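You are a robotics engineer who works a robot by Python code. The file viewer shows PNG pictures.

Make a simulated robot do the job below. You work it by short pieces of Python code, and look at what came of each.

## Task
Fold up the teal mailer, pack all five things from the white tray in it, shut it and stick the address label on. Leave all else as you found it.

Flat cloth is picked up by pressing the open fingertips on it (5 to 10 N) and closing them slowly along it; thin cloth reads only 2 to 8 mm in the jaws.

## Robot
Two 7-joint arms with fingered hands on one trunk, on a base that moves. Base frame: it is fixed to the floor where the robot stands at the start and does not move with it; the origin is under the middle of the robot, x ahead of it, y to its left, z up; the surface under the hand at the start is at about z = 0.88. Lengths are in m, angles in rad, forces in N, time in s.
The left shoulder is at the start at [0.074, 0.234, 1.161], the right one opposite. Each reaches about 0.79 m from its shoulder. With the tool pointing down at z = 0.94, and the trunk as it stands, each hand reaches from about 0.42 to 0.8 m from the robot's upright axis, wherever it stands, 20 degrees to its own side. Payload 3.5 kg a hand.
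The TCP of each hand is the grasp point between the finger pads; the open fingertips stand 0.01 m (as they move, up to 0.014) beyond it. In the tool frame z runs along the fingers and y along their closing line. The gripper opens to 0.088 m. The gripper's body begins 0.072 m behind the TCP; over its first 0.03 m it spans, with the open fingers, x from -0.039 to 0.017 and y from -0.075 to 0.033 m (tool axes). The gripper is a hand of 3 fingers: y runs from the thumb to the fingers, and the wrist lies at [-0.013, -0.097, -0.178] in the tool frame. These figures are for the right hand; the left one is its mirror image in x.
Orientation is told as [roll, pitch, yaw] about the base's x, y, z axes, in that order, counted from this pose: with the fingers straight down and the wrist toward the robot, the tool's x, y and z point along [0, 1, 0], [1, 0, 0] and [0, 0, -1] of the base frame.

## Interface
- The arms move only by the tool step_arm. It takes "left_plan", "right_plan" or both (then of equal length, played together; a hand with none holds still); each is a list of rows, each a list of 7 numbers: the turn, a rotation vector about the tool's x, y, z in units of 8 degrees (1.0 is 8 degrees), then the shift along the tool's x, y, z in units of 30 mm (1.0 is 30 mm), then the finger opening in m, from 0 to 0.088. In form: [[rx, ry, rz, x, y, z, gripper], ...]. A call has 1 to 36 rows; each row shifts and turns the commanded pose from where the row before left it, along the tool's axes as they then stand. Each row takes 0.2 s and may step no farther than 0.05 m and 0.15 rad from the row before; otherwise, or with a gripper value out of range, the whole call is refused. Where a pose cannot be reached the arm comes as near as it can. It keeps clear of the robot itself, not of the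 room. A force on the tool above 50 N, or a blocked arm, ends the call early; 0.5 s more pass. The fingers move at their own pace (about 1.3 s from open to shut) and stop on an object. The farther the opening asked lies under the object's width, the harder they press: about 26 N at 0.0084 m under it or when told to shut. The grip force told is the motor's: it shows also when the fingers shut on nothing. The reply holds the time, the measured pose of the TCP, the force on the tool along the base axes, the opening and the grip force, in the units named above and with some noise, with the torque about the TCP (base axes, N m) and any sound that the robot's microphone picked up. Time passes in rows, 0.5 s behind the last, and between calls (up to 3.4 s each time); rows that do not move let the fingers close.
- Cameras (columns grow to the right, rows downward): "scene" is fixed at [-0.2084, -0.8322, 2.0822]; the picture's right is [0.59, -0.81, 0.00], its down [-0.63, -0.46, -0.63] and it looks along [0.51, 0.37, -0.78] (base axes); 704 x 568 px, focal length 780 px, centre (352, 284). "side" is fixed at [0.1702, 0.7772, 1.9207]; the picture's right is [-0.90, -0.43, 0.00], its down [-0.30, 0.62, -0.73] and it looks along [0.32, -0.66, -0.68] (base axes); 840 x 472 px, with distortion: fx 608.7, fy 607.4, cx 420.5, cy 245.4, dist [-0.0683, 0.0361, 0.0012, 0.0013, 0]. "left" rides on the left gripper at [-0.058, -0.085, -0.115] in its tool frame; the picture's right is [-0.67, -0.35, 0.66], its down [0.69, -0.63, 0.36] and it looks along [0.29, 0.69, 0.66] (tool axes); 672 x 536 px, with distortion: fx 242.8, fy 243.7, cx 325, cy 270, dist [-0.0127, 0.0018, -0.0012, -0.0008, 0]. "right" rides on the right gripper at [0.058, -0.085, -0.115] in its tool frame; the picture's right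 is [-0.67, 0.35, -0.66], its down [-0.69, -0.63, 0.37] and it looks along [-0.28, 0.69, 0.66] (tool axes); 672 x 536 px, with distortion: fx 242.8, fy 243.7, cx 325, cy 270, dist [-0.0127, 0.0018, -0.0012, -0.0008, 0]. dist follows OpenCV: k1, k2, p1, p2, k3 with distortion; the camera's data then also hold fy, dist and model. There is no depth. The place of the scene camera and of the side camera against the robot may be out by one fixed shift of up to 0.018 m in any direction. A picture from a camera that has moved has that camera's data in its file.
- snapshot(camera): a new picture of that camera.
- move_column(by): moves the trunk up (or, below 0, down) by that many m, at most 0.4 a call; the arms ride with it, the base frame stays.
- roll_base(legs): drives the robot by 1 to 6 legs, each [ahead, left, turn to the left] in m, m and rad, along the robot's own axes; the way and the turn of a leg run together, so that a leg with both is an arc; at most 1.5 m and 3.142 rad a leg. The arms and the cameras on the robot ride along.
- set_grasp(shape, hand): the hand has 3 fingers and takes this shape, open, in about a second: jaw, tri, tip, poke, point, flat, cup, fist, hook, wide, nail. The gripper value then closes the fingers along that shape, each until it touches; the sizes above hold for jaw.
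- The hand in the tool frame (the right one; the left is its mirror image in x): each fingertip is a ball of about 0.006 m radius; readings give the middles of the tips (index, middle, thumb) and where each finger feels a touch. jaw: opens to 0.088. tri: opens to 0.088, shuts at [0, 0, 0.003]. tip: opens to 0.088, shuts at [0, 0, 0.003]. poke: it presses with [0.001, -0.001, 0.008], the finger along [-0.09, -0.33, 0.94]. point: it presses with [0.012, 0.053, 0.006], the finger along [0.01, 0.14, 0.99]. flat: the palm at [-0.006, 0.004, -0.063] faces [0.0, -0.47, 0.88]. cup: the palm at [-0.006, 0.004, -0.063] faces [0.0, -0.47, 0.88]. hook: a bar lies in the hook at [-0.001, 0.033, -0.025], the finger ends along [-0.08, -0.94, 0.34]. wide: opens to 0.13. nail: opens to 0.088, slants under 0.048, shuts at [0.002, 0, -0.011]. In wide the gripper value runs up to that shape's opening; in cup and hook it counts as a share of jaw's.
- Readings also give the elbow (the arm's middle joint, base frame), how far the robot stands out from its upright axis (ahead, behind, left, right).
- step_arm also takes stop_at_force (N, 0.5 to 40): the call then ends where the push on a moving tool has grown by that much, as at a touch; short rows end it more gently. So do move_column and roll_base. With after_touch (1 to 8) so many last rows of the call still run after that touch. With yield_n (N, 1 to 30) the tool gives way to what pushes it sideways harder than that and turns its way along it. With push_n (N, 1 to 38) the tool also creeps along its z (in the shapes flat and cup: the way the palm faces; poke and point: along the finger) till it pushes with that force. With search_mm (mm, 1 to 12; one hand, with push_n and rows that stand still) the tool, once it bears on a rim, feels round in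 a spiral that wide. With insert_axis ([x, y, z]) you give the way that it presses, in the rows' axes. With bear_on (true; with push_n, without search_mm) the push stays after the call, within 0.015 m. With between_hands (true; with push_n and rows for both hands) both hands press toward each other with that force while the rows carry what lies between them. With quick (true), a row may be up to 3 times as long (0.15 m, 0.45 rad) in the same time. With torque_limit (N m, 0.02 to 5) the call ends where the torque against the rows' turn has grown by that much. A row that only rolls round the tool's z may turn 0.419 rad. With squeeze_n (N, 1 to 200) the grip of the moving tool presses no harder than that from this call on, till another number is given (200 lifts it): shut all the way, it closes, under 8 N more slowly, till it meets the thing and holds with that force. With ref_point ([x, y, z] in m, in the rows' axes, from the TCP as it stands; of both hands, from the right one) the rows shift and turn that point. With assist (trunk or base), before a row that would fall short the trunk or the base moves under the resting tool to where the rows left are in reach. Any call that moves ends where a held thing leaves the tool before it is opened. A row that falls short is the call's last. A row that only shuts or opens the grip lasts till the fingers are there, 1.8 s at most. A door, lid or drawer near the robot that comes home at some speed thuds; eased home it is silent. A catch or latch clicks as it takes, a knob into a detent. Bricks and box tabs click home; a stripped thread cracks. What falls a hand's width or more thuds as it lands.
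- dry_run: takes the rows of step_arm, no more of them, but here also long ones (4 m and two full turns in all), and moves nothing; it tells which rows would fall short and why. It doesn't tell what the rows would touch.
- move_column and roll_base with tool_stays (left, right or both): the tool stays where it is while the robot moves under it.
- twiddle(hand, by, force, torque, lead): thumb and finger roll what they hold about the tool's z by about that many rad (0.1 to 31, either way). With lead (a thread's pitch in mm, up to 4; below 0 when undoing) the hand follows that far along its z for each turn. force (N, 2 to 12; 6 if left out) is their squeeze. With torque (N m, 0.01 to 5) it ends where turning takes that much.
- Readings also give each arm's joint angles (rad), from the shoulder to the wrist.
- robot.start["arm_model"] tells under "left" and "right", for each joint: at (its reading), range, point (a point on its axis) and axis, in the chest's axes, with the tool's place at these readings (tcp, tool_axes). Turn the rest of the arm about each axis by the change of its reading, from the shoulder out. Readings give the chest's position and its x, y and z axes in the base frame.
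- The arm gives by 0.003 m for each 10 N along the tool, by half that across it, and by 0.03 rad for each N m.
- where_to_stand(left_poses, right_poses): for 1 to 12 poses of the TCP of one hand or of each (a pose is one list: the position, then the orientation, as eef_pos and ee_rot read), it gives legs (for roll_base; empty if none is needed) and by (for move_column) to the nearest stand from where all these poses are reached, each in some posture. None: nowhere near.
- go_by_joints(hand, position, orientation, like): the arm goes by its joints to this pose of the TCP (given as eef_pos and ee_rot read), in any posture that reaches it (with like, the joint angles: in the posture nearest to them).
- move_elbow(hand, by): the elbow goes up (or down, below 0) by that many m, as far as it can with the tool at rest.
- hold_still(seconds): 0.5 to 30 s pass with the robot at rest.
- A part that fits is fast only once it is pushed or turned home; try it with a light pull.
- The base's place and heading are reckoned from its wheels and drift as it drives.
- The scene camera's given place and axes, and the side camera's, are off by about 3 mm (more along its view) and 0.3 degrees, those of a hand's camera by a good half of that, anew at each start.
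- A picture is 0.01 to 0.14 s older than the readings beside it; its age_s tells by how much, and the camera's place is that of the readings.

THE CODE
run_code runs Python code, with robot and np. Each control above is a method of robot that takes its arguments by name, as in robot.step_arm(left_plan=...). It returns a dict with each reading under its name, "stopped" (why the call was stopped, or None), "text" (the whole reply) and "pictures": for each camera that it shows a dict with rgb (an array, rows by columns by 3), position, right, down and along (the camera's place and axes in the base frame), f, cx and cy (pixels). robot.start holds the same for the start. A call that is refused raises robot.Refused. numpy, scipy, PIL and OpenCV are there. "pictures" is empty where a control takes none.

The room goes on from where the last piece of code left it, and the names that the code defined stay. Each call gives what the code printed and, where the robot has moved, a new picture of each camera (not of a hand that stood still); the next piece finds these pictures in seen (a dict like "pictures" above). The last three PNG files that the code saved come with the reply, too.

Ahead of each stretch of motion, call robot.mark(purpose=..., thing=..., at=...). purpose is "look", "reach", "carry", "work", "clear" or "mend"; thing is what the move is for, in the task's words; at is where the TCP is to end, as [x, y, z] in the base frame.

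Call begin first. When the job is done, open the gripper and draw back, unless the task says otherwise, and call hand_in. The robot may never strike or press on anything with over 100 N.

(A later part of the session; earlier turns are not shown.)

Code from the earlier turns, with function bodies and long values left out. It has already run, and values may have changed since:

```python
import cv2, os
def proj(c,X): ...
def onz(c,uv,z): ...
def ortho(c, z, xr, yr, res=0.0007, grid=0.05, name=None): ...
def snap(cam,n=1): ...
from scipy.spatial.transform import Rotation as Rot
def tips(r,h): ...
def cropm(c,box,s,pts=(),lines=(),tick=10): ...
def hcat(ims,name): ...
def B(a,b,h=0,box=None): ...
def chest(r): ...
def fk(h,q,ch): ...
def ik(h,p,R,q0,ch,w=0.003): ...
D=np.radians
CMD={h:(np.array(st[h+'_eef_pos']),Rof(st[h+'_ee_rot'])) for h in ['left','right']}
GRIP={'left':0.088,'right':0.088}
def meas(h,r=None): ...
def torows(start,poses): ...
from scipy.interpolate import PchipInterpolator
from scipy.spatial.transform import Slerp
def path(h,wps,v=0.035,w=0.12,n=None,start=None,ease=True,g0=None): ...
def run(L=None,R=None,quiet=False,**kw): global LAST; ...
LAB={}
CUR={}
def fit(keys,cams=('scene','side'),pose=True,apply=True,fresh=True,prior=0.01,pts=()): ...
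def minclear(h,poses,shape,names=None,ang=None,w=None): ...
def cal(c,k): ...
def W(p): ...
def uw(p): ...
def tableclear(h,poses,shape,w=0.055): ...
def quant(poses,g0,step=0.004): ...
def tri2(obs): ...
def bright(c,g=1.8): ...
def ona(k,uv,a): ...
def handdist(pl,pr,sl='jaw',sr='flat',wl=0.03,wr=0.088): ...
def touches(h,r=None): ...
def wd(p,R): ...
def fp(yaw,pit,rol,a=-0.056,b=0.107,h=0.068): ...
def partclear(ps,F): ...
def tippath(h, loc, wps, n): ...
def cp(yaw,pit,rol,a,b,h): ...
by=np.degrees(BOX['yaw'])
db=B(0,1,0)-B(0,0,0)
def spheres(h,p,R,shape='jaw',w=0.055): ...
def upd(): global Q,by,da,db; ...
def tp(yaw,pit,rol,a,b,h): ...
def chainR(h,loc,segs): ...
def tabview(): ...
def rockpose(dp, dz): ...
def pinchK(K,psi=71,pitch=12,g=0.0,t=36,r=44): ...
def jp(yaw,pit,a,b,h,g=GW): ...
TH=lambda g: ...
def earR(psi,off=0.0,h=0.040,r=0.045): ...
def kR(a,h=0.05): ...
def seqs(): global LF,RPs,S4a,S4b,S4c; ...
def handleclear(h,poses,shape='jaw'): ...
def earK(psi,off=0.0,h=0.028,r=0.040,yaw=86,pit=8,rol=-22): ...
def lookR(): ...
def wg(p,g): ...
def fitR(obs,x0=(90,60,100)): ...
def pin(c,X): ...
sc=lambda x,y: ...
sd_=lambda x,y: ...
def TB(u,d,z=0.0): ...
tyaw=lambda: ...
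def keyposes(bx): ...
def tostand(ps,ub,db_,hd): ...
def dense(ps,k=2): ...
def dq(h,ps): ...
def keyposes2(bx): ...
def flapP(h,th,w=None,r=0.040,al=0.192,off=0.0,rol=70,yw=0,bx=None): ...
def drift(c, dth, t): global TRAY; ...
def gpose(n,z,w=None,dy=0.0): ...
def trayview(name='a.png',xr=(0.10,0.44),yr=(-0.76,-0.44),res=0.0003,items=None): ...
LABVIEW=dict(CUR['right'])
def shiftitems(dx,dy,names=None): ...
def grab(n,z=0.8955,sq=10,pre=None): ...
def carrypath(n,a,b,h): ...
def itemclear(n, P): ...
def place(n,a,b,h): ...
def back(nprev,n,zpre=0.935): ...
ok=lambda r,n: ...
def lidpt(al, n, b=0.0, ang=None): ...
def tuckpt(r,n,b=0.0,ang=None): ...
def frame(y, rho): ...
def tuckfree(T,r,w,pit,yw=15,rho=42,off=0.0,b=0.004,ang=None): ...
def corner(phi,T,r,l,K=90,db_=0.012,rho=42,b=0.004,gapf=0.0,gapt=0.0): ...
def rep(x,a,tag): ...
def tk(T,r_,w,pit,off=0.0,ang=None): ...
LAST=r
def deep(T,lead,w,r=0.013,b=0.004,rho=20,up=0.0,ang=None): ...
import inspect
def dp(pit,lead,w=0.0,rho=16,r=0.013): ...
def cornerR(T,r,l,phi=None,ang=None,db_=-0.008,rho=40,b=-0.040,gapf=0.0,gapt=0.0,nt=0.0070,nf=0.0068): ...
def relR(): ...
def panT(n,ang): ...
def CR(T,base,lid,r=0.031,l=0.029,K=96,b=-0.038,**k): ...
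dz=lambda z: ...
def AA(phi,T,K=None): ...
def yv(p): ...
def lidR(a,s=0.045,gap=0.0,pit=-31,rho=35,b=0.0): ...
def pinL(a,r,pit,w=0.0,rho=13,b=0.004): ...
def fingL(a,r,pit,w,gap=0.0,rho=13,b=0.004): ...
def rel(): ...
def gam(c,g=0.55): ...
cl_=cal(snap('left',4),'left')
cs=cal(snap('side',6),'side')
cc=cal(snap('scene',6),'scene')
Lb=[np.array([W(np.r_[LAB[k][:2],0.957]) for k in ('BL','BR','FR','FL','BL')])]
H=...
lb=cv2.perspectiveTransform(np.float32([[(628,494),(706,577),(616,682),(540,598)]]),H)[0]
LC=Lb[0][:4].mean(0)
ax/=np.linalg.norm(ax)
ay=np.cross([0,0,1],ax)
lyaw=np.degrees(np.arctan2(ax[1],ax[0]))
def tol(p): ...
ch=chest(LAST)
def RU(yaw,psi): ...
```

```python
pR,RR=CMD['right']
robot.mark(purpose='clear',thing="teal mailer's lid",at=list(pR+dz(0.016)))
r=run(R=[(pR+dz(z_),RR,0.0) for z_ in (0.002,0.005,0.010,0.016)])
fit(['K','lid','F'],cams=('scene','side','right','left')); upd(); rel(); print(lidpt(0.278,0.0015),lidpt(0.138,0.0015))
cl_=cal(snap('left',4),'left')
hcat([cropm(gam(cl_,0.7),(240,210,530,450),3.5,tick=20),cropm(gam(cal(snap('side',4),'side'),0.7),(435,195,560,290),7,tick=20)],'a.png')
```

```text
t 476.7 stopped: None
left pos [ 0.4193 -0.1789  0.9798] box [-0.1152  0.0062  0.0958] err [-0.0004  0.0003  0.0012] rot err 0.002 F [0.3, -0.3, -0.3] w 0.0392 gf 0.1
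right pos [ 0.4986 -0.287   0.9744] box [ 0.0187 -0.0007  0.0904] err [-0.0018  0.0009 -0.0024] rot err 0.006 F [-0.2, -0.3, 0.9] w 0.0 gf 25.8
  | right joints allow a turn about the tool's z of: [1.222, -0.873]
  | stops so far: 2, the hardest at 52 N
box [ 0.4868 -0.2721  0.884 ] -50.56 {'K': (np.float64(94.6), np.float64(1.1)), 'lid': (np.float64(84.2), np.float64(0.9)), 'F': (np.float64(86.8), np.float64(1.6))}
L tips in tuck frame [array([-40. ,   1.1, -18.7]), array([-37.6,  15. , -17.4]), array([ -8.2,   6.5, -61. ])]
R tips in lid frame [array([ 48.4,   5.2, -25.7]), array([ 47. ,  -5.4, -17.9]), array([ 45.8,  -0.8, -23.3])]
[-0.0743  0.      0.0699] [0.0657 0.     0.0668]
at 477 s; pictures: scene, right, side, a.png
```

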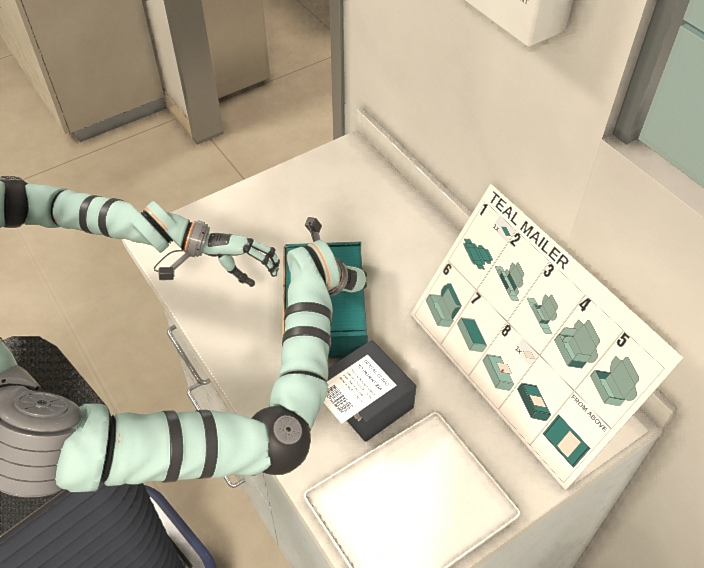

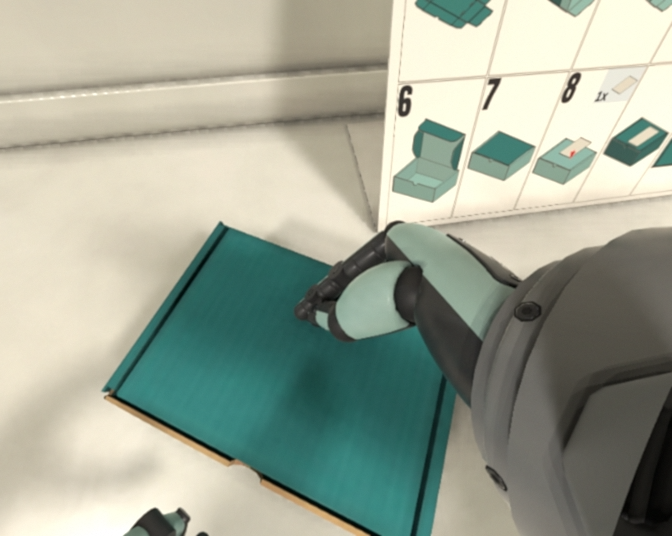

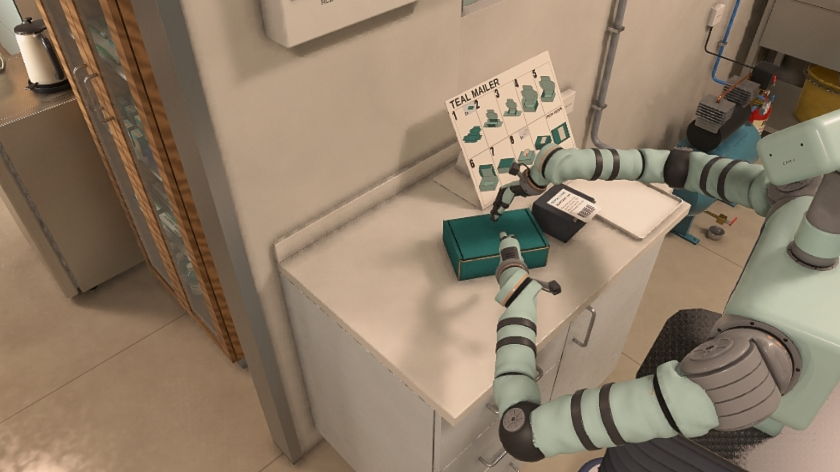

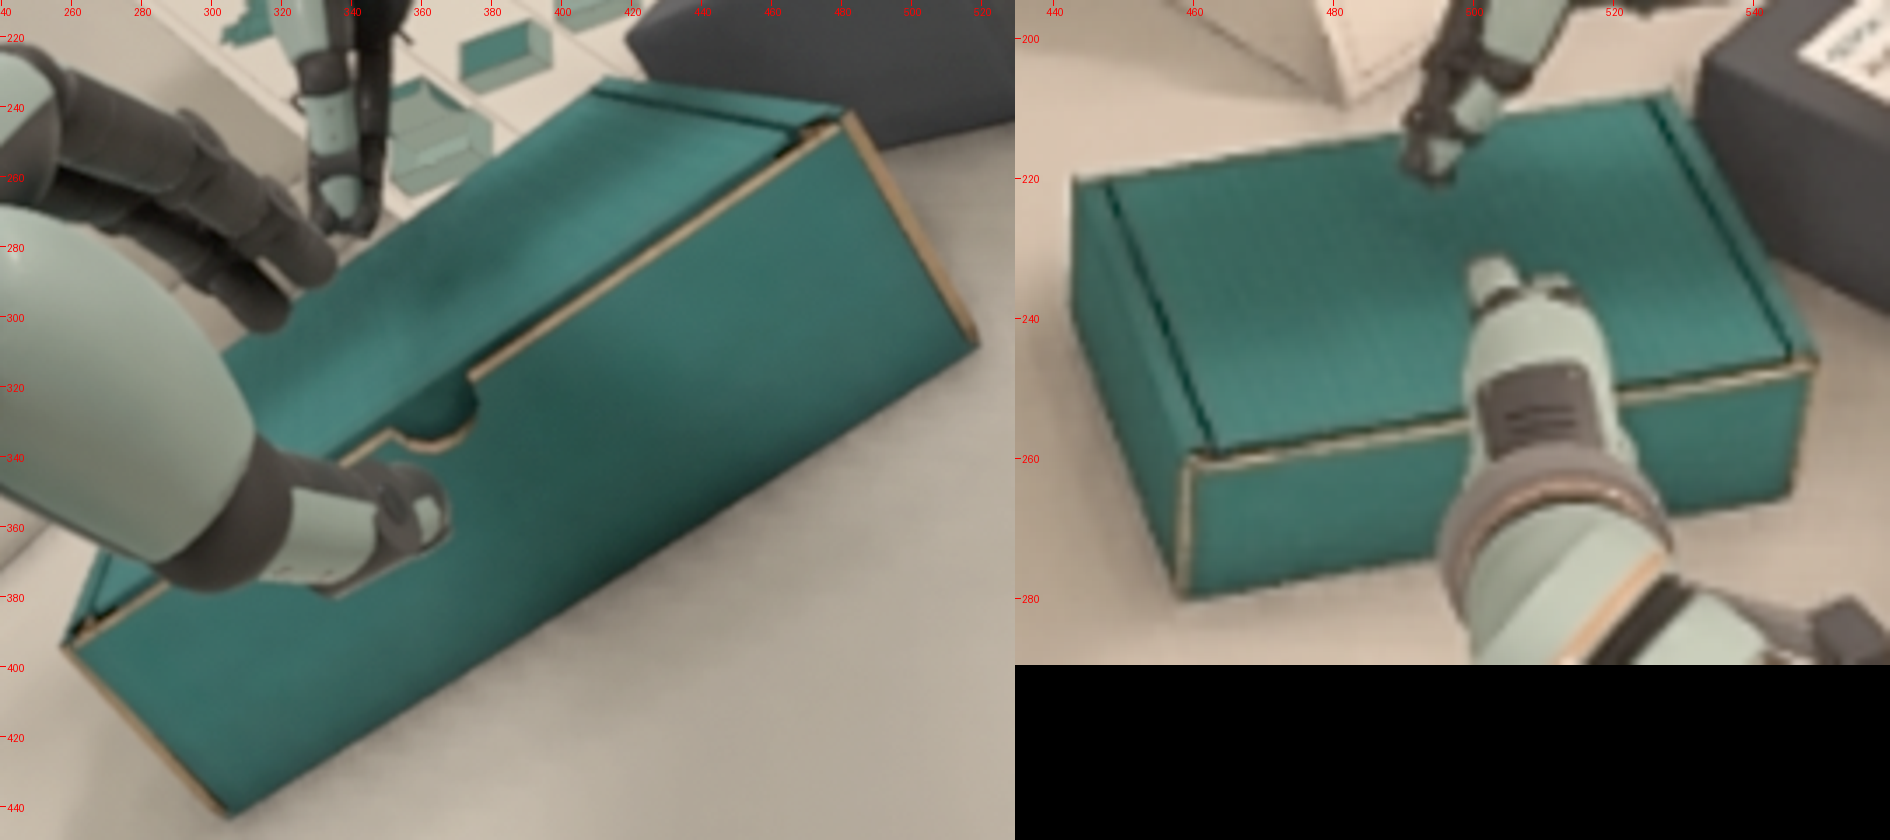

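```python
PSI=30
Rg=RU(lyaw,PSI); ZL=0.9575
Pg=LC-0.0475*ax; Pg[2]=ZL; Pg=Pg-Rg@np.array([0,0.001,0])
Ppre=Pg-0.040*ax+0.0*Rg[:,2]
ch=chest(LAST); q0=np.array(LAST['right_joint angles']); print(q0.round(2))
qg,e,er=ik('right',Ppre,Rg,np.array([0.3,1.4,-0.85,2.15,0.3,-0.45,-1.75]),ch); print(qg.round(2),e)
def printerclear2(h,poses,w=None):
    best=(1e9,)
    for i,p in enumerate(poses):
        c,r_=spheres(h,p[0],p[1],'jaw',p[2]); l=np.c_[(c-LC)@ax,(c-LC)@ay,c[:,2]]
        d1=np.linalg.norm(np.c_[np.maximum(0,np.abs(l[:,0]-0.026)-0.058),np.maximum(0,np.abs(l[:,1])-0.059),np.maximum(0,l[:,2]-0.957)],axis=1)-r_
        d2=np.linalg.norm(np.c_[np.maximum(0,np.abs(l[:,0])-0.0575),np.maximum(0,np.abs(l[:,1])-0.039),np.abs(l[:,2]-ZL)],axis=1)-r_
        for nm,d in (('printer',d1),('label',d2)):
            if d.min()<best[0]: best=(round(float(d.min()),4),nm,int(d.argmin()),'row',i)
    return best
# orientation from joint interpolation, position on an arc over box and printer
N=40; ts=np.linspace(0,1,N+1)[1:]
p0,R0_=CMD['right']
Rj=[fk('right',q0+(qg-q0)*t,ch)[1] for t in np.r_[0,ts]]
Pj=[fk('right',q0+(qg-q0)*t,ch)[0] for t in np.r_[0,ts]]
for t,p,R in list(zip(np.r_[0,ts],Pj,Rj))[::4]: print(round(t,2),p.round(3),'z',R[:,2].round(2),'y',R[:,1].round(2))
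print('total turn',sum(Rot.from_matrix(a.T@b).magnitude() for a,b in zip(Rj[:-1],Rj[1:])))
```

```text
[ 1.    0.72 -0.83  1.46  1.24 -1.38  2.23]
[ 0.08  1.55 -0.72  2.26  0.09 -0.43 -1.72] 3.333874483724979e-05
0.0 [ 0.496 -0.286  0.978] z [ 0.25  0.6  -0.76] y [ 0.58 -0.72 -0.37]
0.1 [ 0.474 -0.324  0.956] z [ 0.16  0.44 -0.88] y [ 0.8  -0.59 -0.15]
0.2 [ 0.449 -0.362  0.937] z [ 0.12  0.21 -0.97] y [ 0.94 -0.35  0.04]
0.3 [ 0.424 -0.4    0.924] z [ 0.13 -0.06 -0.99] y [ 0.99 -0.03  0.13]
0.4 [ 0.4   -0.434  0.917] z [ 0.21 -0.33 -0.92] y [0.95 0.31 0.11]
0.5 [ 0.377 -0.461  0.917] z [ 0.36 -0.54 -0.76] y [ 0.81  0.59 -0.03]
0.6 [ 0.357 -0.478  0.923] z [ 0.54 -0.63 -0.55] y [ 0.6   0.75 -0.27]
0.7 [ 0.337 -0.483  0.933] z [ 0.74 -0.59 -0.32] y [ 0.36  0.76 -0.54]
0.8 [ 0.316 -0.473  0.944] z [ 0.91 -0.4  -0.13] y [ 0.15  0.6  -0.79]
0.9 [ 0.291 -0.45   0.953] z [ 0.99 -0.1  -0.02] y [ 0.02  0.32 -0.95]
1.0 [ 0.26  -0.418  0.958] z [ 0.97  0.25 -0.  ] y [-0. -0. -1.]
total turn 4.541543491853687
at 477 s; pictures: none, as the robot has not moved
```

```python
rv=Rot.from_matrix(Rg@R0_.T).as_rotvec(); print(np.linalg.norm(rv),rv/np.linalg.norm(rv))
angg=np.linalg.norm(rv); axs=rv/angg
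for nm,rvv in (('short',rv),('long',-axs*(2*np.pi-angg))):
    q=q0.copy(); print(nm,np.linalg.norm(rvv))
    Pp_=PchipInterpolator([0,0.25,0.55,0.8,1],np.array([p0,p0*0.8+Ppre*0.2+dz(0.045),p0*0.4+Ppre*0.6+dz(0.065),p0*0.08+Ppre*0.92+dz(0.035)-0.012*ax,Ppre]))
    for t in np.linspace(0,1,21):
        R=Rot.from_rotvec(rvv*t).as_matrix()@R0_; q,e,er=ik('right',Pp_(t),R,q,ch)
        if round(t*20)%2==0: print('  %.1f e %.3f'%(t,e),q.round(2),'z',R[:,2].round(2),printerclear2('right',[(Pp_(t),R,0.02)])[:3],tableclear('right',[(Pp_(t),R,0.02)],'jaw')[0],handdist(CMD['left'],(Pp_(t),R),'jaw','jaw',0.04,0.02)[0])
```

```text
1.7535610731014686 [ 0.7274 -0.0118 -0.6861]
short 1.7535610731014686
  0.0 e 0.000 [ 1.    0.72 -0.82  1.43  1.24 -1.37  2.21] z [ 0.26  0.6  -0.76] (0.0867, 'printer', 14) 0.0768 83.9
  0.1 e 0.000 [ 0.95  0.79 -0.77  1.55  1.29 -1.39  2.39] z [ 0.33  0.65 -0.68] (0.0753, 'printer', 16) 0.0961 84.0
  0.2 e 0.000 [ 0.88  0.87 -0.71  1.68  1.32 -1.39  2.56] z [ 0.42  0.69 -0.59] (0.0651, 'printer', 16) 0.1105 90.1
  0.3 e 0.000 [ 0.79  0.95 -0.65  1.8   1.34 -1.36  2.72] z [ 0.5  0.7 -0.5] (0.0551, 'printer', 16) 0.1174 102.3
  0.4 e 0.000 [ 0.66  1.04 -0.56  1.94  1.34 -1.3   2.87] z [ 0.59  0.7  -0.41] (0.0468, 'printer', 16) 0.122 124.0
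  0.5 e 0.000 [ 0.42  1.   -0.31  2.06  1.35 -1.38  2.96] z [ 0.67  0.67 -0.32] (0.0439, 'label', 16) 0.1201 152.5
  0.6 e 0.000 [ 0.2   0.62  0.08  2.17  1.38 -1.74  2.96] z [ 0.75  0.62 -0.24] (0.0371, 'label', 16) 0.1136 183.1
  0.7 e 0.000 [ 0.04  0.45  0.26  2.27  1.4  -1.8   2.96] z [ 0.82  0.55 -0.16] (0.0305, 'label', 19) 0.095 218.4
  0.8 e 0.000 [-0.08  0.36  0.33  2.29  1.39 -1.73  2.96] z [ 0.88  0.46 -0.1 ] (0.0238, 'label', 12) 0.074 243.3
  0.9 e 0.000 [-0.1   0.19  0.4   2.27  1.36 -1.74  2.96] z [ 0.93  0.36 -0.04] (0.0178, 'label', 12) 0.0551 254.1
  1.0 e 0.000 [-0.1   0.04  0.47  2.25  1.32 -1.73  2.96] z [ 0.97  0.25 -0.  ] (0.0231, 'label', 12) 0.0355 260.6
long 4.529624234078118
  0.0 e 0.000 [ 1.    0.72 -0.82  1.43  1.24 -1.37  2.21] z [ 0.26  0.6  -0.76] (0.0867, 'printer', 14) 0.0768 83.9
  0.1 e 0.000 [ 1.09  0.77 -0.9   1.51  1.26 -1.5   1.94] z [ 0.1   0.37 -0.92] (0.1028, 'printer', 18) 0.1023 83.5
  0.2 e 0.000 [ 1.15  0.83 -0.98  1.62  1.24 -1.59  1.67] z [ 0.02  0.07 -1.  ] (0.1, 'printer', 20) 0.1228 92.5
  0.3 e 0.000 [ 1.17  0.9  -1.06  1.78  1.17 -1.64  1.4 ] z [ 0.05 -0.25 -0.97] (0.0923, 'printer', 28) 0.1306 97.3
  0.4 e 0.000 [ 1.17  1.   -1.14  1.98  1.06 -1.64  1.13] z [ 0.16 -0.52 -0.84] (0.076, 'printer', 28) 0.135 107.3
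  0.5 e 0.000 [ 1.15  1.13 -1.24  2.18  0.9  -1.59  0.82] z [ 0.35 -0.68 -0.64] (0.069, 'printer', 28) 0.1355 122.5
  0.6 e 0.000 [ 1.12  1.29 -1.37  2.35  0.65 -1.47  0.49] z [ 0.57 -0.72 -0.41] (0.0562, 'printer', 12) 0.1304 145.3
  0.7 e 0.000 [ 1.02  1.46 -1.5   2.47  0.29 -1.27  0.14] z [ 0.77 -0.6  -0.19] (0.0363, 'label', 12) 0.1082 189.2
  0.8 e 0.000 [ 0.46  1.54 -1.06  2.46  0.05 -0.96 -0.47] z [ 0.93 -0.37 -0.03] (0.0256, 'label', 12) 0.0807 231.2
  0.9 e 0.000 [ 0.48  1.62 -1.17  2.37 -0.19 -0.69 -0.81] z [ 1.   -0.07  0.04] (0.0201, 'label', 12) 0.0587 246.6
  1.0 e 0.000 [ 0.57  1.65 -1.3   2.27 -0.3  -0.48 -1.21] z [ 0.97  0.25 -0.  ] (0.0231, 'label', 12) 0.0355 260.6
at 477 s; pictures: none, as the robot has not moved
```

```python
def placeR(th,psi,back=0.057,hz=0.0695,lg=0.1045,b=-0.020):
    R=Rot.from_rotvec(db*D(th)).as_matrix()@RU(by,psi); return (B(back-lg*np.cos(D(th)),b,hz+lg*np.sin(D(th)))-R@np.array([0,0.001,0]),R)
for psi in (0,15,30,45,60,75):
    R_=RU(lyaw,psi); q=q0.copy(); Sl=Slerp([0,1],Rot.from_matrix([R0_,R_]))
    for t in np.linspace(0,1,21): q,e,er=ik('right',Pp_(t),Sl(t).as_matrix(),q,ch)
    q,e,er=ik('right',Pg,R_,q,ch); s='psi %d pick e %.3f %s elbow %s'%(psi,e,q.round(2),fk('right',q,ch)[2][3].round(2))
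    Pp2,Rp2=placeR(20,psi); Sl=Slerp([0,1],Rot.from_matrix([R_,Rp2]))
    for t in np.linspace(0,1,11): q,e,er=ik('right',Pg+(Pp2-Pg)*t,Sl(t).as_matrix(),q,ch)
    print(s,'| place e %.3f'%e,q.round(2),fk('right',q,ch)[2][3].round(2))
for psi in (15,30,45):
    R_=RU(lyaw,psi); Sl=Slerp([0,1],Rot.from_matrix([R0_,R_])); ps=[(Pp_(t),Sl(t).as_matrix(),0.02) for t in np.linspace(0,1,19)[1:]]+[(Pg,R_,0.02)]
    Pp2,Rp2=placeR(20,psi); Sl=Slerp([0,1],Rot.from_matrix([R_,Rp2])); ps+=[(Pg+(Pp2-Pg)*t+dz(0.03*np.sin(np.pi*t)),Sl(t).as_matrix(),0.0) for t in np.linspace(0,1,11)[1:]]
    print('psi',psi); d_=robot.dry_run(right_plan=torows(CMD['right'],ps)); print(d_['text'][:600])
```

```text
psi 0 pick e 0.006 [ 0.01 -0.36  0.44  2.25  0.56 -1.4   2.96] elbow [-0.07 -0.19  0.94] | place e 0.079 [ 0.23 -0.36  0.23  1.76  0.31 -0.9   2.96] [-0.01 -0.19  0.96]
psi 15 pick e 0.000 [ 0.06 -0.24  0.52  2.23  0.9  -1.68  2.96] elbow [-0.06 -0.23  0.94] | place e 0.065 [ 0.26 -0.36  0.23  1.78  0.39 -1.04  2.96] [-0.   -0.19  0.96]
psi 30 pick e 0.000 [ 0.02  0.05  0.47  2.13  1.27 -1.74  2.96] elbow [-0.09 -0.31  0.93] | place e 0.052 [ 0.3  -0.36  0.26  1.8   0.49 -1.21  2.96] [ 0.01 -0.19  0.96]
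psi 45 pick e 0.000 [-0.08  1.13 -0.17  1.98  1.63 -0.71  2.82] elbow [-0.14 -0.55  1.1 ] | place e 0.039 [ 0.36 -0.36  0.32  1.8   0.63 -1.4   2.96] [ 0.02 -0.19  0.97]
psi 60 pick e 0.000 [ 0.03  1.15 -0.2   1.8   2.1  -0.93  2.38] elbow [-0.12 -0.55  1.1 ] | place e 0.000 [ 1.96  0.74 -2.44  1.87  2.82  0.44  2.8 ] [ 0.18 -0.41  1.36]
psi 75 pick e 0.000 [ 0.19  1.15 -0.3   1.6   2.39 -1.24  2.15] elbow [-0.08 -0.56  1.11] | place e 0.000 [ 1.73  0.95 -2.19  1.79  2.33  0.2   2.96] [ 0.15 -0.47  1.31]
psi 15
right hand would fall short: row 18, 20, 21, 22, 23, 24, 25, 26, 27, 28, 29 (row 18: the arm would meet the robot's body; short by 0.004 m and 0.035 rad; another posture of the arm reaches the last pose; with assist the robot looks for a place from which the rows are in reach)
right fingertips at the last pose, as now bent (base frame): [[0.443, -0.26, 0.989], [0.45, -0.249, 0.987], [0.445, -0.253, 0.987]]
psi 30
right hand would fall short: row 21, 22, 23, 24, 25, 26, 27, 28, 29 (row 21: the arm would meet the robot's body; short by 0.024 m and 0.07 rad; another posture of the arm reaches the last pose; with assist the robot looks for a place from which the rows are in reach)
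right fingertips at the last pose, as now bent (base frame): [[0.445, -0.26, 0.989], [0.448, -0.248, 0.987], [0.444, -0.252, 0.987]]
psi 45
right hand would fall short: row 27, 28, 29 (row 27: joint 3, 5 at its end (1 is at the shoulder); short by 0.012 m and 0.052 rad; another posture of the arm reaches the last pose; with assist the robot looks for a place from which the rows are in reach)
right fingertips at the last pose, as now bent (base frame): [[0.446, -0.26, 0.989], [0.447, -0.247, 0.988], [0.444, -0.253, 0.987]]
at 477 s; pictures: scene, side
```

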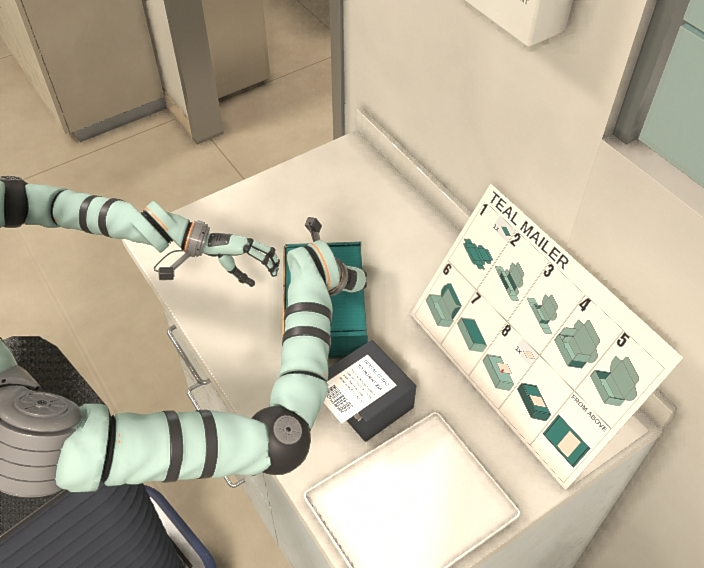

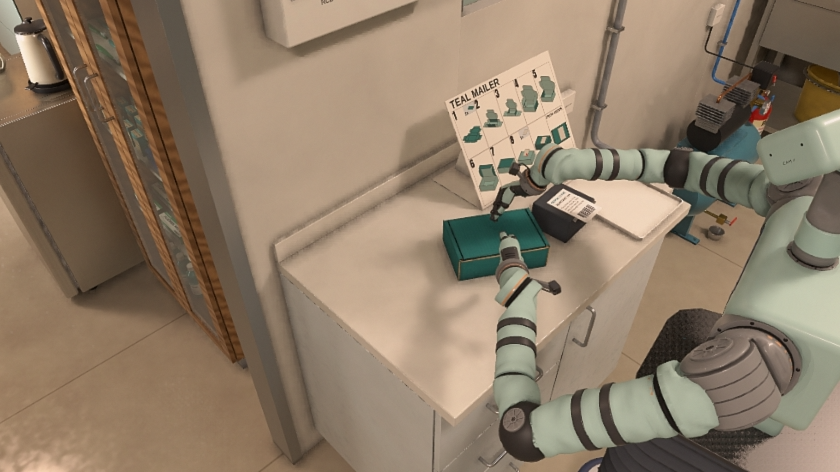

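```python
PSI=25; Rg=RU(lyaw,PSI)
Pg=LC-0.0470*ax; Pg[2]=ZL; Pg=Pg-Rg@np.array([0,0.001,0]); Ppre=Pg-0.034*ax
rv=Rot.from_matrix(Rg@R0_.T).as_rotvec(); angg=np.linalg.norm(rv); rvv=-rv/angg*(2*np.pi-angg)
Pp_=PchipInterpolator([0,0.2,0.5,0.8,1],np.array([p0,p0*0.85+Ppre*0.15+dz(0.035),p0*0.45+Ppre*0.55+dz(0.058),p0*0.06+Ppre*0.94+dz(0.034)-0.008*ax,Ppre]))
n=35; sp=np.ones(n); sp[0]=sp[-1]=0.35; sp[1]=sp[-2]=0.75; tt=np.cumsum(sp)/sp.sum()
sw=quant([(Pp_(min(t,1)),Rot.from_rotvec(rvv*t).as_matrix()@R0_,float(np.interp(t,[0.3,0.8],[0,0.028]))) for t in tt],0.0)
print(np.abs(np.linalg.norm(np.array(torows(CMD['right'],sw))[:,:3],axis=1)).max()*D(8),sw[-1][2])
print(printerclear2('right',sw),tableclear('right',sw,'jaw'),minclear('right',sw,'jaw',names=['lid','oR','F']))
Pp2,Rp2=placeR(20,PSI); Sl=Slerp([0,1],Rot.from_matrix([Rg,Rp2]))
ps=sw[1::2]+[sw[-1],(Pg,Rg,0.028)]+[(Pg+(Pp2-Pg)*t+dz(0.03*np.sin(np.pi*t)),Sl(t).as_matrix(),0.0) for t in np.linspace(0,1,11)[1:]]
d_=robot.dry_run(right_plan=torows(CMD['right'],ps)); print(d_['text'][:600])
if 'every row' in d_['text']:
    robot.mark(purpose='reach',thing='address label',at=list(Pg))
    r=run(R=sw+[sw[-1]])
    print(np.array(r['right_joint angles']).round(2),[tol(t) for t in tips(r,'right')])
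    ims=[]
    for k,bx,s_ in (('right',(100,150,480,480),2.4),('left',(400,60,660,260),3.5)):
        CUR[k]=cal(snap(k,3),k); ims.append(cropm(CUR[k],bx,s_,lines=[Lb[0]+dz(0.0005)],tick=20))
    hcat(ims,'a.png')
```

```text
0.13460659244667791 0.02553734939759036
(0.0134, 'label', 12, 'row', 30) (np.float64(0.0341), 'sphere', 16, 'row', 34) (12.1, 'lid', 'sphere', 20, 'row', 0)
every row is in reach
right fingertips at the last pose, as now bent (base frame): [[0.444, -0.26, 0.989], [0.449, -0.248, 0.987], [0.444, -0.253, 0.987]]
t 484.4 stopped: None
left pos [ 0.4193 -0.1788  0.9788] box [-0.1149  0.0072  0.0948] err [-0.0004  0.0004  0.0002] rot err 0.004 F [0.4, 0.4, 0.6] w 0.0392 gf 0.0
right pos [ 0.2639 -0.4202  0.9564] box [-0.0272 -0.2662  0.0724] err [-0.0023 -0.0007 -0.0021] rot err 0.006 F [1.1, -0.7, 0.0] w 0.0237 gf 0.0
  | right joints allow a turn about the tool's z of: [0.349, -3.84]
  | stops so far: 2, the hardest at 52 N
[ 1.03  1.63 -1.83  2.31 -0.33 -0.68 -0.98] [array([-77.9,  -4.8, 938.2]), array([-84.8,   9. , 938.7]), array([-80.5,   0.3, 975.4])]
at 484 s; pictures: scene, right, side, a.png
```

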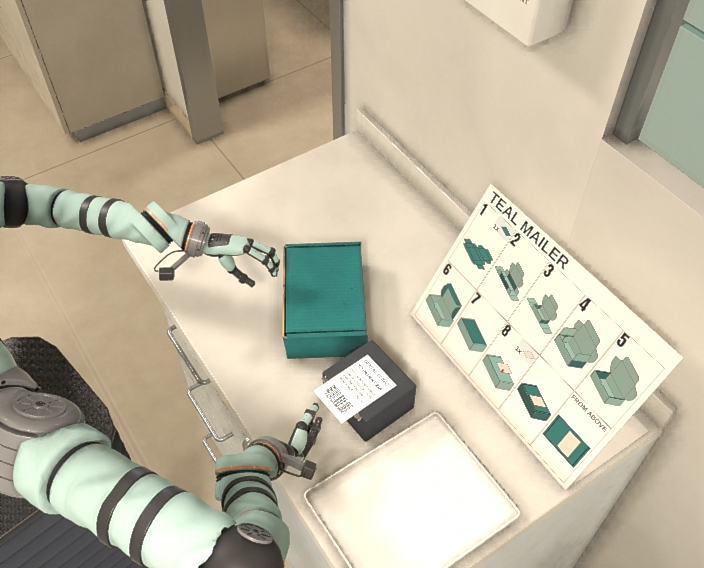

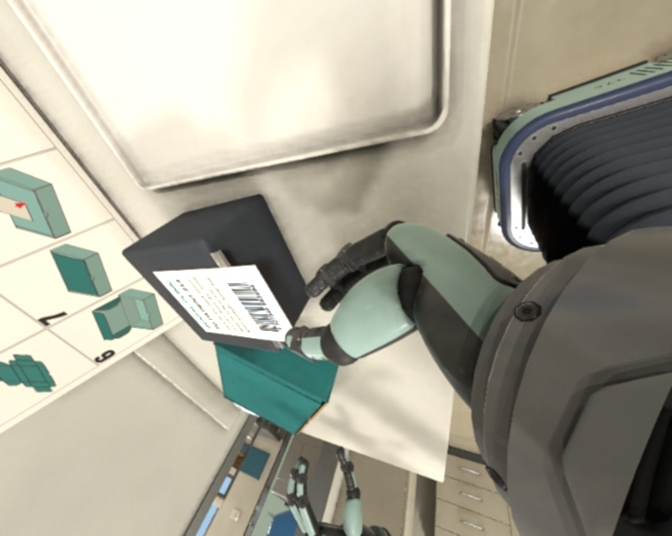

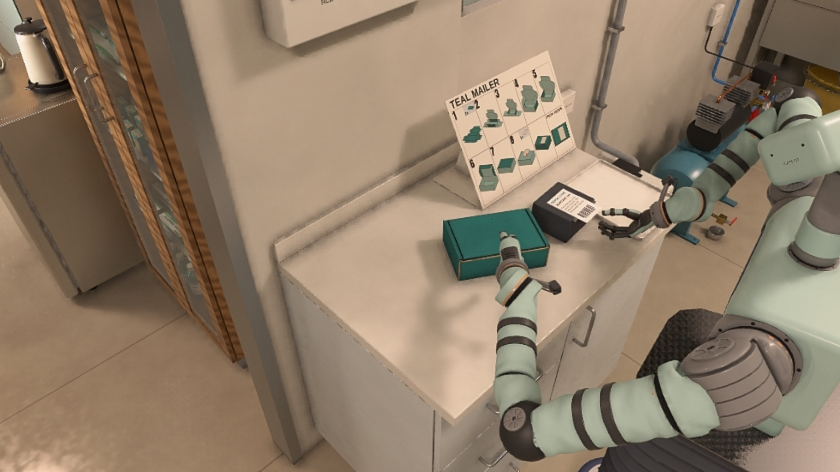

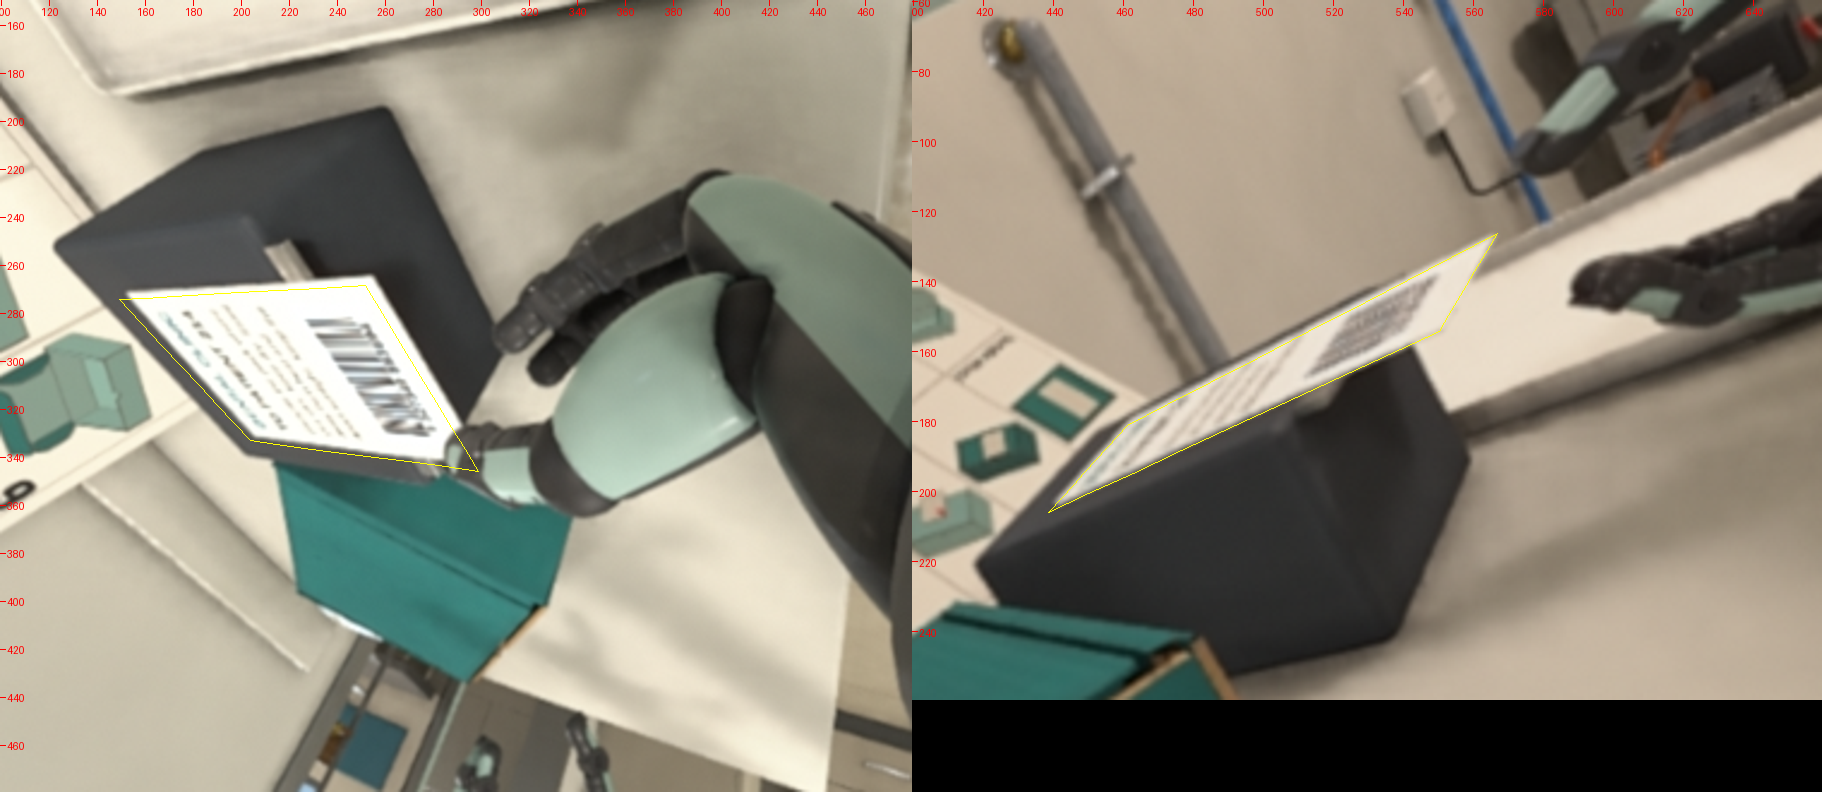

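```python
cr=CUR['right']; hcat([cropm(cr,(140,240,330,360),9,tick=10)],'a.png')
from scipy.optimize import least_squares
def quad(c,seed,half=5):
    # sub-pixel corners of the bright label from four edge fits
    g=c['rgb'].astype(float).min(2); out=[]; lines=[]
    for i in range(4):
        a,b=np.array(seed[i],float),np.array(seed[(i+1)%4],float); t=(b-a)/np.linalg.norm(b-a); n_=np.array([t[1],-t[0]])
        if n_@(a-np.mean(seed,0))<0: n_=-n_
        P=[]
        for f in np.linspace(0.1,0.9,25):
            m=a+(b-a)*f; s=np.linspace(-half,half,41); xy=(m+s[:,None]*n_).astype(np.float32)
            v=cv2.remap(g.astype(np.float32),xy[None,:,0],xy[None,:,1],cv2.INTER_LINEAR)[0]; dv=-np.gradient(v); j=dv.argmax()
            if dv[j]>6: k=slice(max(0,j-5),j+6); w=np.maximum(dv[k],0)**2; P.append(m+n_*(s[k]@w/w.sum()))
        P=np.array(P); vx,vy,x0,y0=cv2.fitLine(P.astype(np.float32),cv2.DIST_HUBER,0.3,0.01,0.01).ravel(); lines.append(np.cross([x0,y0,1],[x0+vx,y0+vy,1]))
    for i in range(4):
        p=np.cross(lines[i-1],lines[i]); out.append(p[:2]/p[2])
    return np.array(out)
uvq=quad(cr,[(206,331),(152.5,271),(255,264.5),(299,343)],3); print(uvq.round(1))
for z in (0.952,0.954,0.956,0.958):
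    P=np.array([onz(cr,u,z) for u in uvq]); print(z,[round(np.linalg.norm(P[i]-P[(i+1)%4])*1000,1) for i in range(4)],[tol(p)[:2].tolist() for p in P])
print('tips px',[proj(cr,t).round(1) for t in tips(r,'right')])
print('left cam tips px',[proj(CUR['left'],t).round(1) for t in tips(r,'right')])
```

```text
[[205.2 331.2]
 [151.5 271.7]
 [255.2 264.8]
 [302.6 344.3]]
0.952 [np.float64(79.4), np.float64(120.0), np.float64(80.7), np.float64(120.2)] [[65.6, 42.7], [64.1, -36.7], [-55.9, -36.6], [-54.6, 44.1]]
0.954 [np.float64(77.7), np.float64(117.3), np.float64(78.9), np.float64(117.6)] [[60.6, 39.6], [59.1, -38.1], [-58.3, -38.0], [-57.0, 40.9]]
0.956 [np.float64(75.9), np.float64(114.7), np.float64(77.1), np.float64(115.0)] [[55.6, 36.4], [54.1, -39.5], [-60.7, -39.4], [-59.4, 37.7]]
0.958 [np.float64(74.2), np.float64(112.1), np.float64(75.4), np.float64(112.4)] [[50.5, 33.3], [49.1, -40.9], [-63.0, -40.8], [-61.8, 34.6]]
tips px [array([312.3, 287.3]), array([327.4, 302.3]), array([294.9, 336.9])]
left cam tips px [array([598.4, 141.7]), array([607.9, 141.7]), array([584.6, 104. ])]
at 484 s; pictures: a.png
```

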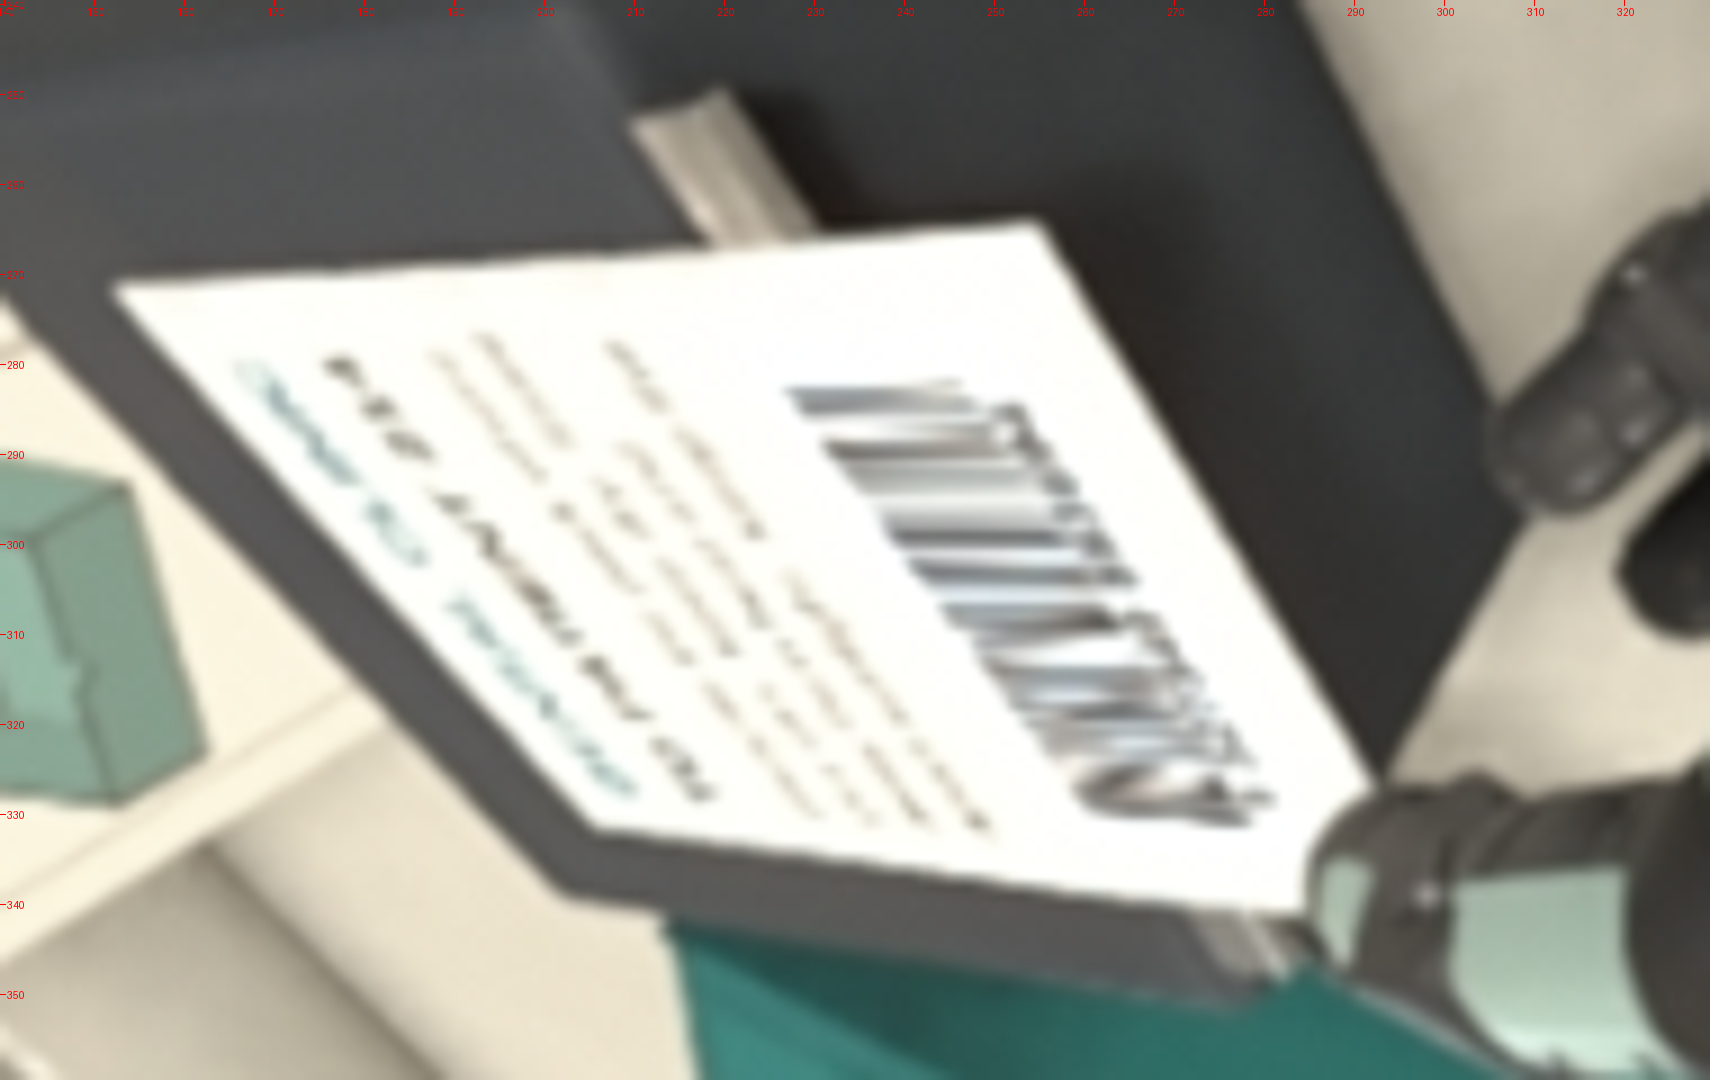

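```python
print(tol(onz(cr,(220.5,250),0.9545)))
g_=GRIP['right']
robot.mark(purpose='reach',thing='address label',at=list(Pg))
r=run(R=path('right',[(Pg,Rg,g_)],n=5),stop_at_force=4,quiet=True); print(r['stopped'],tol(meas('right')[0]))
if not r['stopped']:
    r=run(R=[(Pg,Rg,0.0)]*2,squeeze_n=10)
    print([tol(t) for t in tips(r,'right')])
    ims=[]
    for k,bx,s_ in (('right',(140,200,420,420),3.5),('left',(400,60,660,260),3.5)):
        CUR[k]=cal(snap(k,3),k); ims.append(cropm(CUR[k],bx,s_,lines=[Lb[0]+dz(0.0005)] if k=='left' else (),tick=20))
    hcat(ims,'a.png')
```

```text
[-38.4 -51.1 954.5]
None [-47.1  -1.  956.4]
t 488.0 stopped: None
left pos [ 0.4194 -0.1789  0.9788] box [-0.1148  0.0072  0.0948] err [-0.0003  0.0003  0.0002] rot err 0.006 F [0.1, -0.6, -0.2] w 0.0392 gf 0.0
right pos [ 0.2989 -0.4293  0.9564] box [ 0.0021 -0.2449  0.0724] err [-0.0001 -0.0008 -0.0021] rot err 0.005 F [0.3, 0.1, 0.4] w 0.0 gf 9.5
  | left_mean force: [0.17, -0.14, -0.23]
  | right_mean force: [-0.23, -0.27, 0.02]
  | right_touch: [[0.0054, -0.0018, 0.0031], [-0.0094, -0.0022, 0.0033], [0.0002, -0.0024, 0.0016]]
  | right joints allow a turn about the tool's z of: [0.349, -3.84]
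  | stops so far: 2, the hardest at 52 N
[array([-42.8,  -4.3, 955.1]), array([-47.8,   8.6, 954.3]), array([-44.8,   0.1, 963.6])]
at 488 s; pictures: scene, right, side, a.png
```

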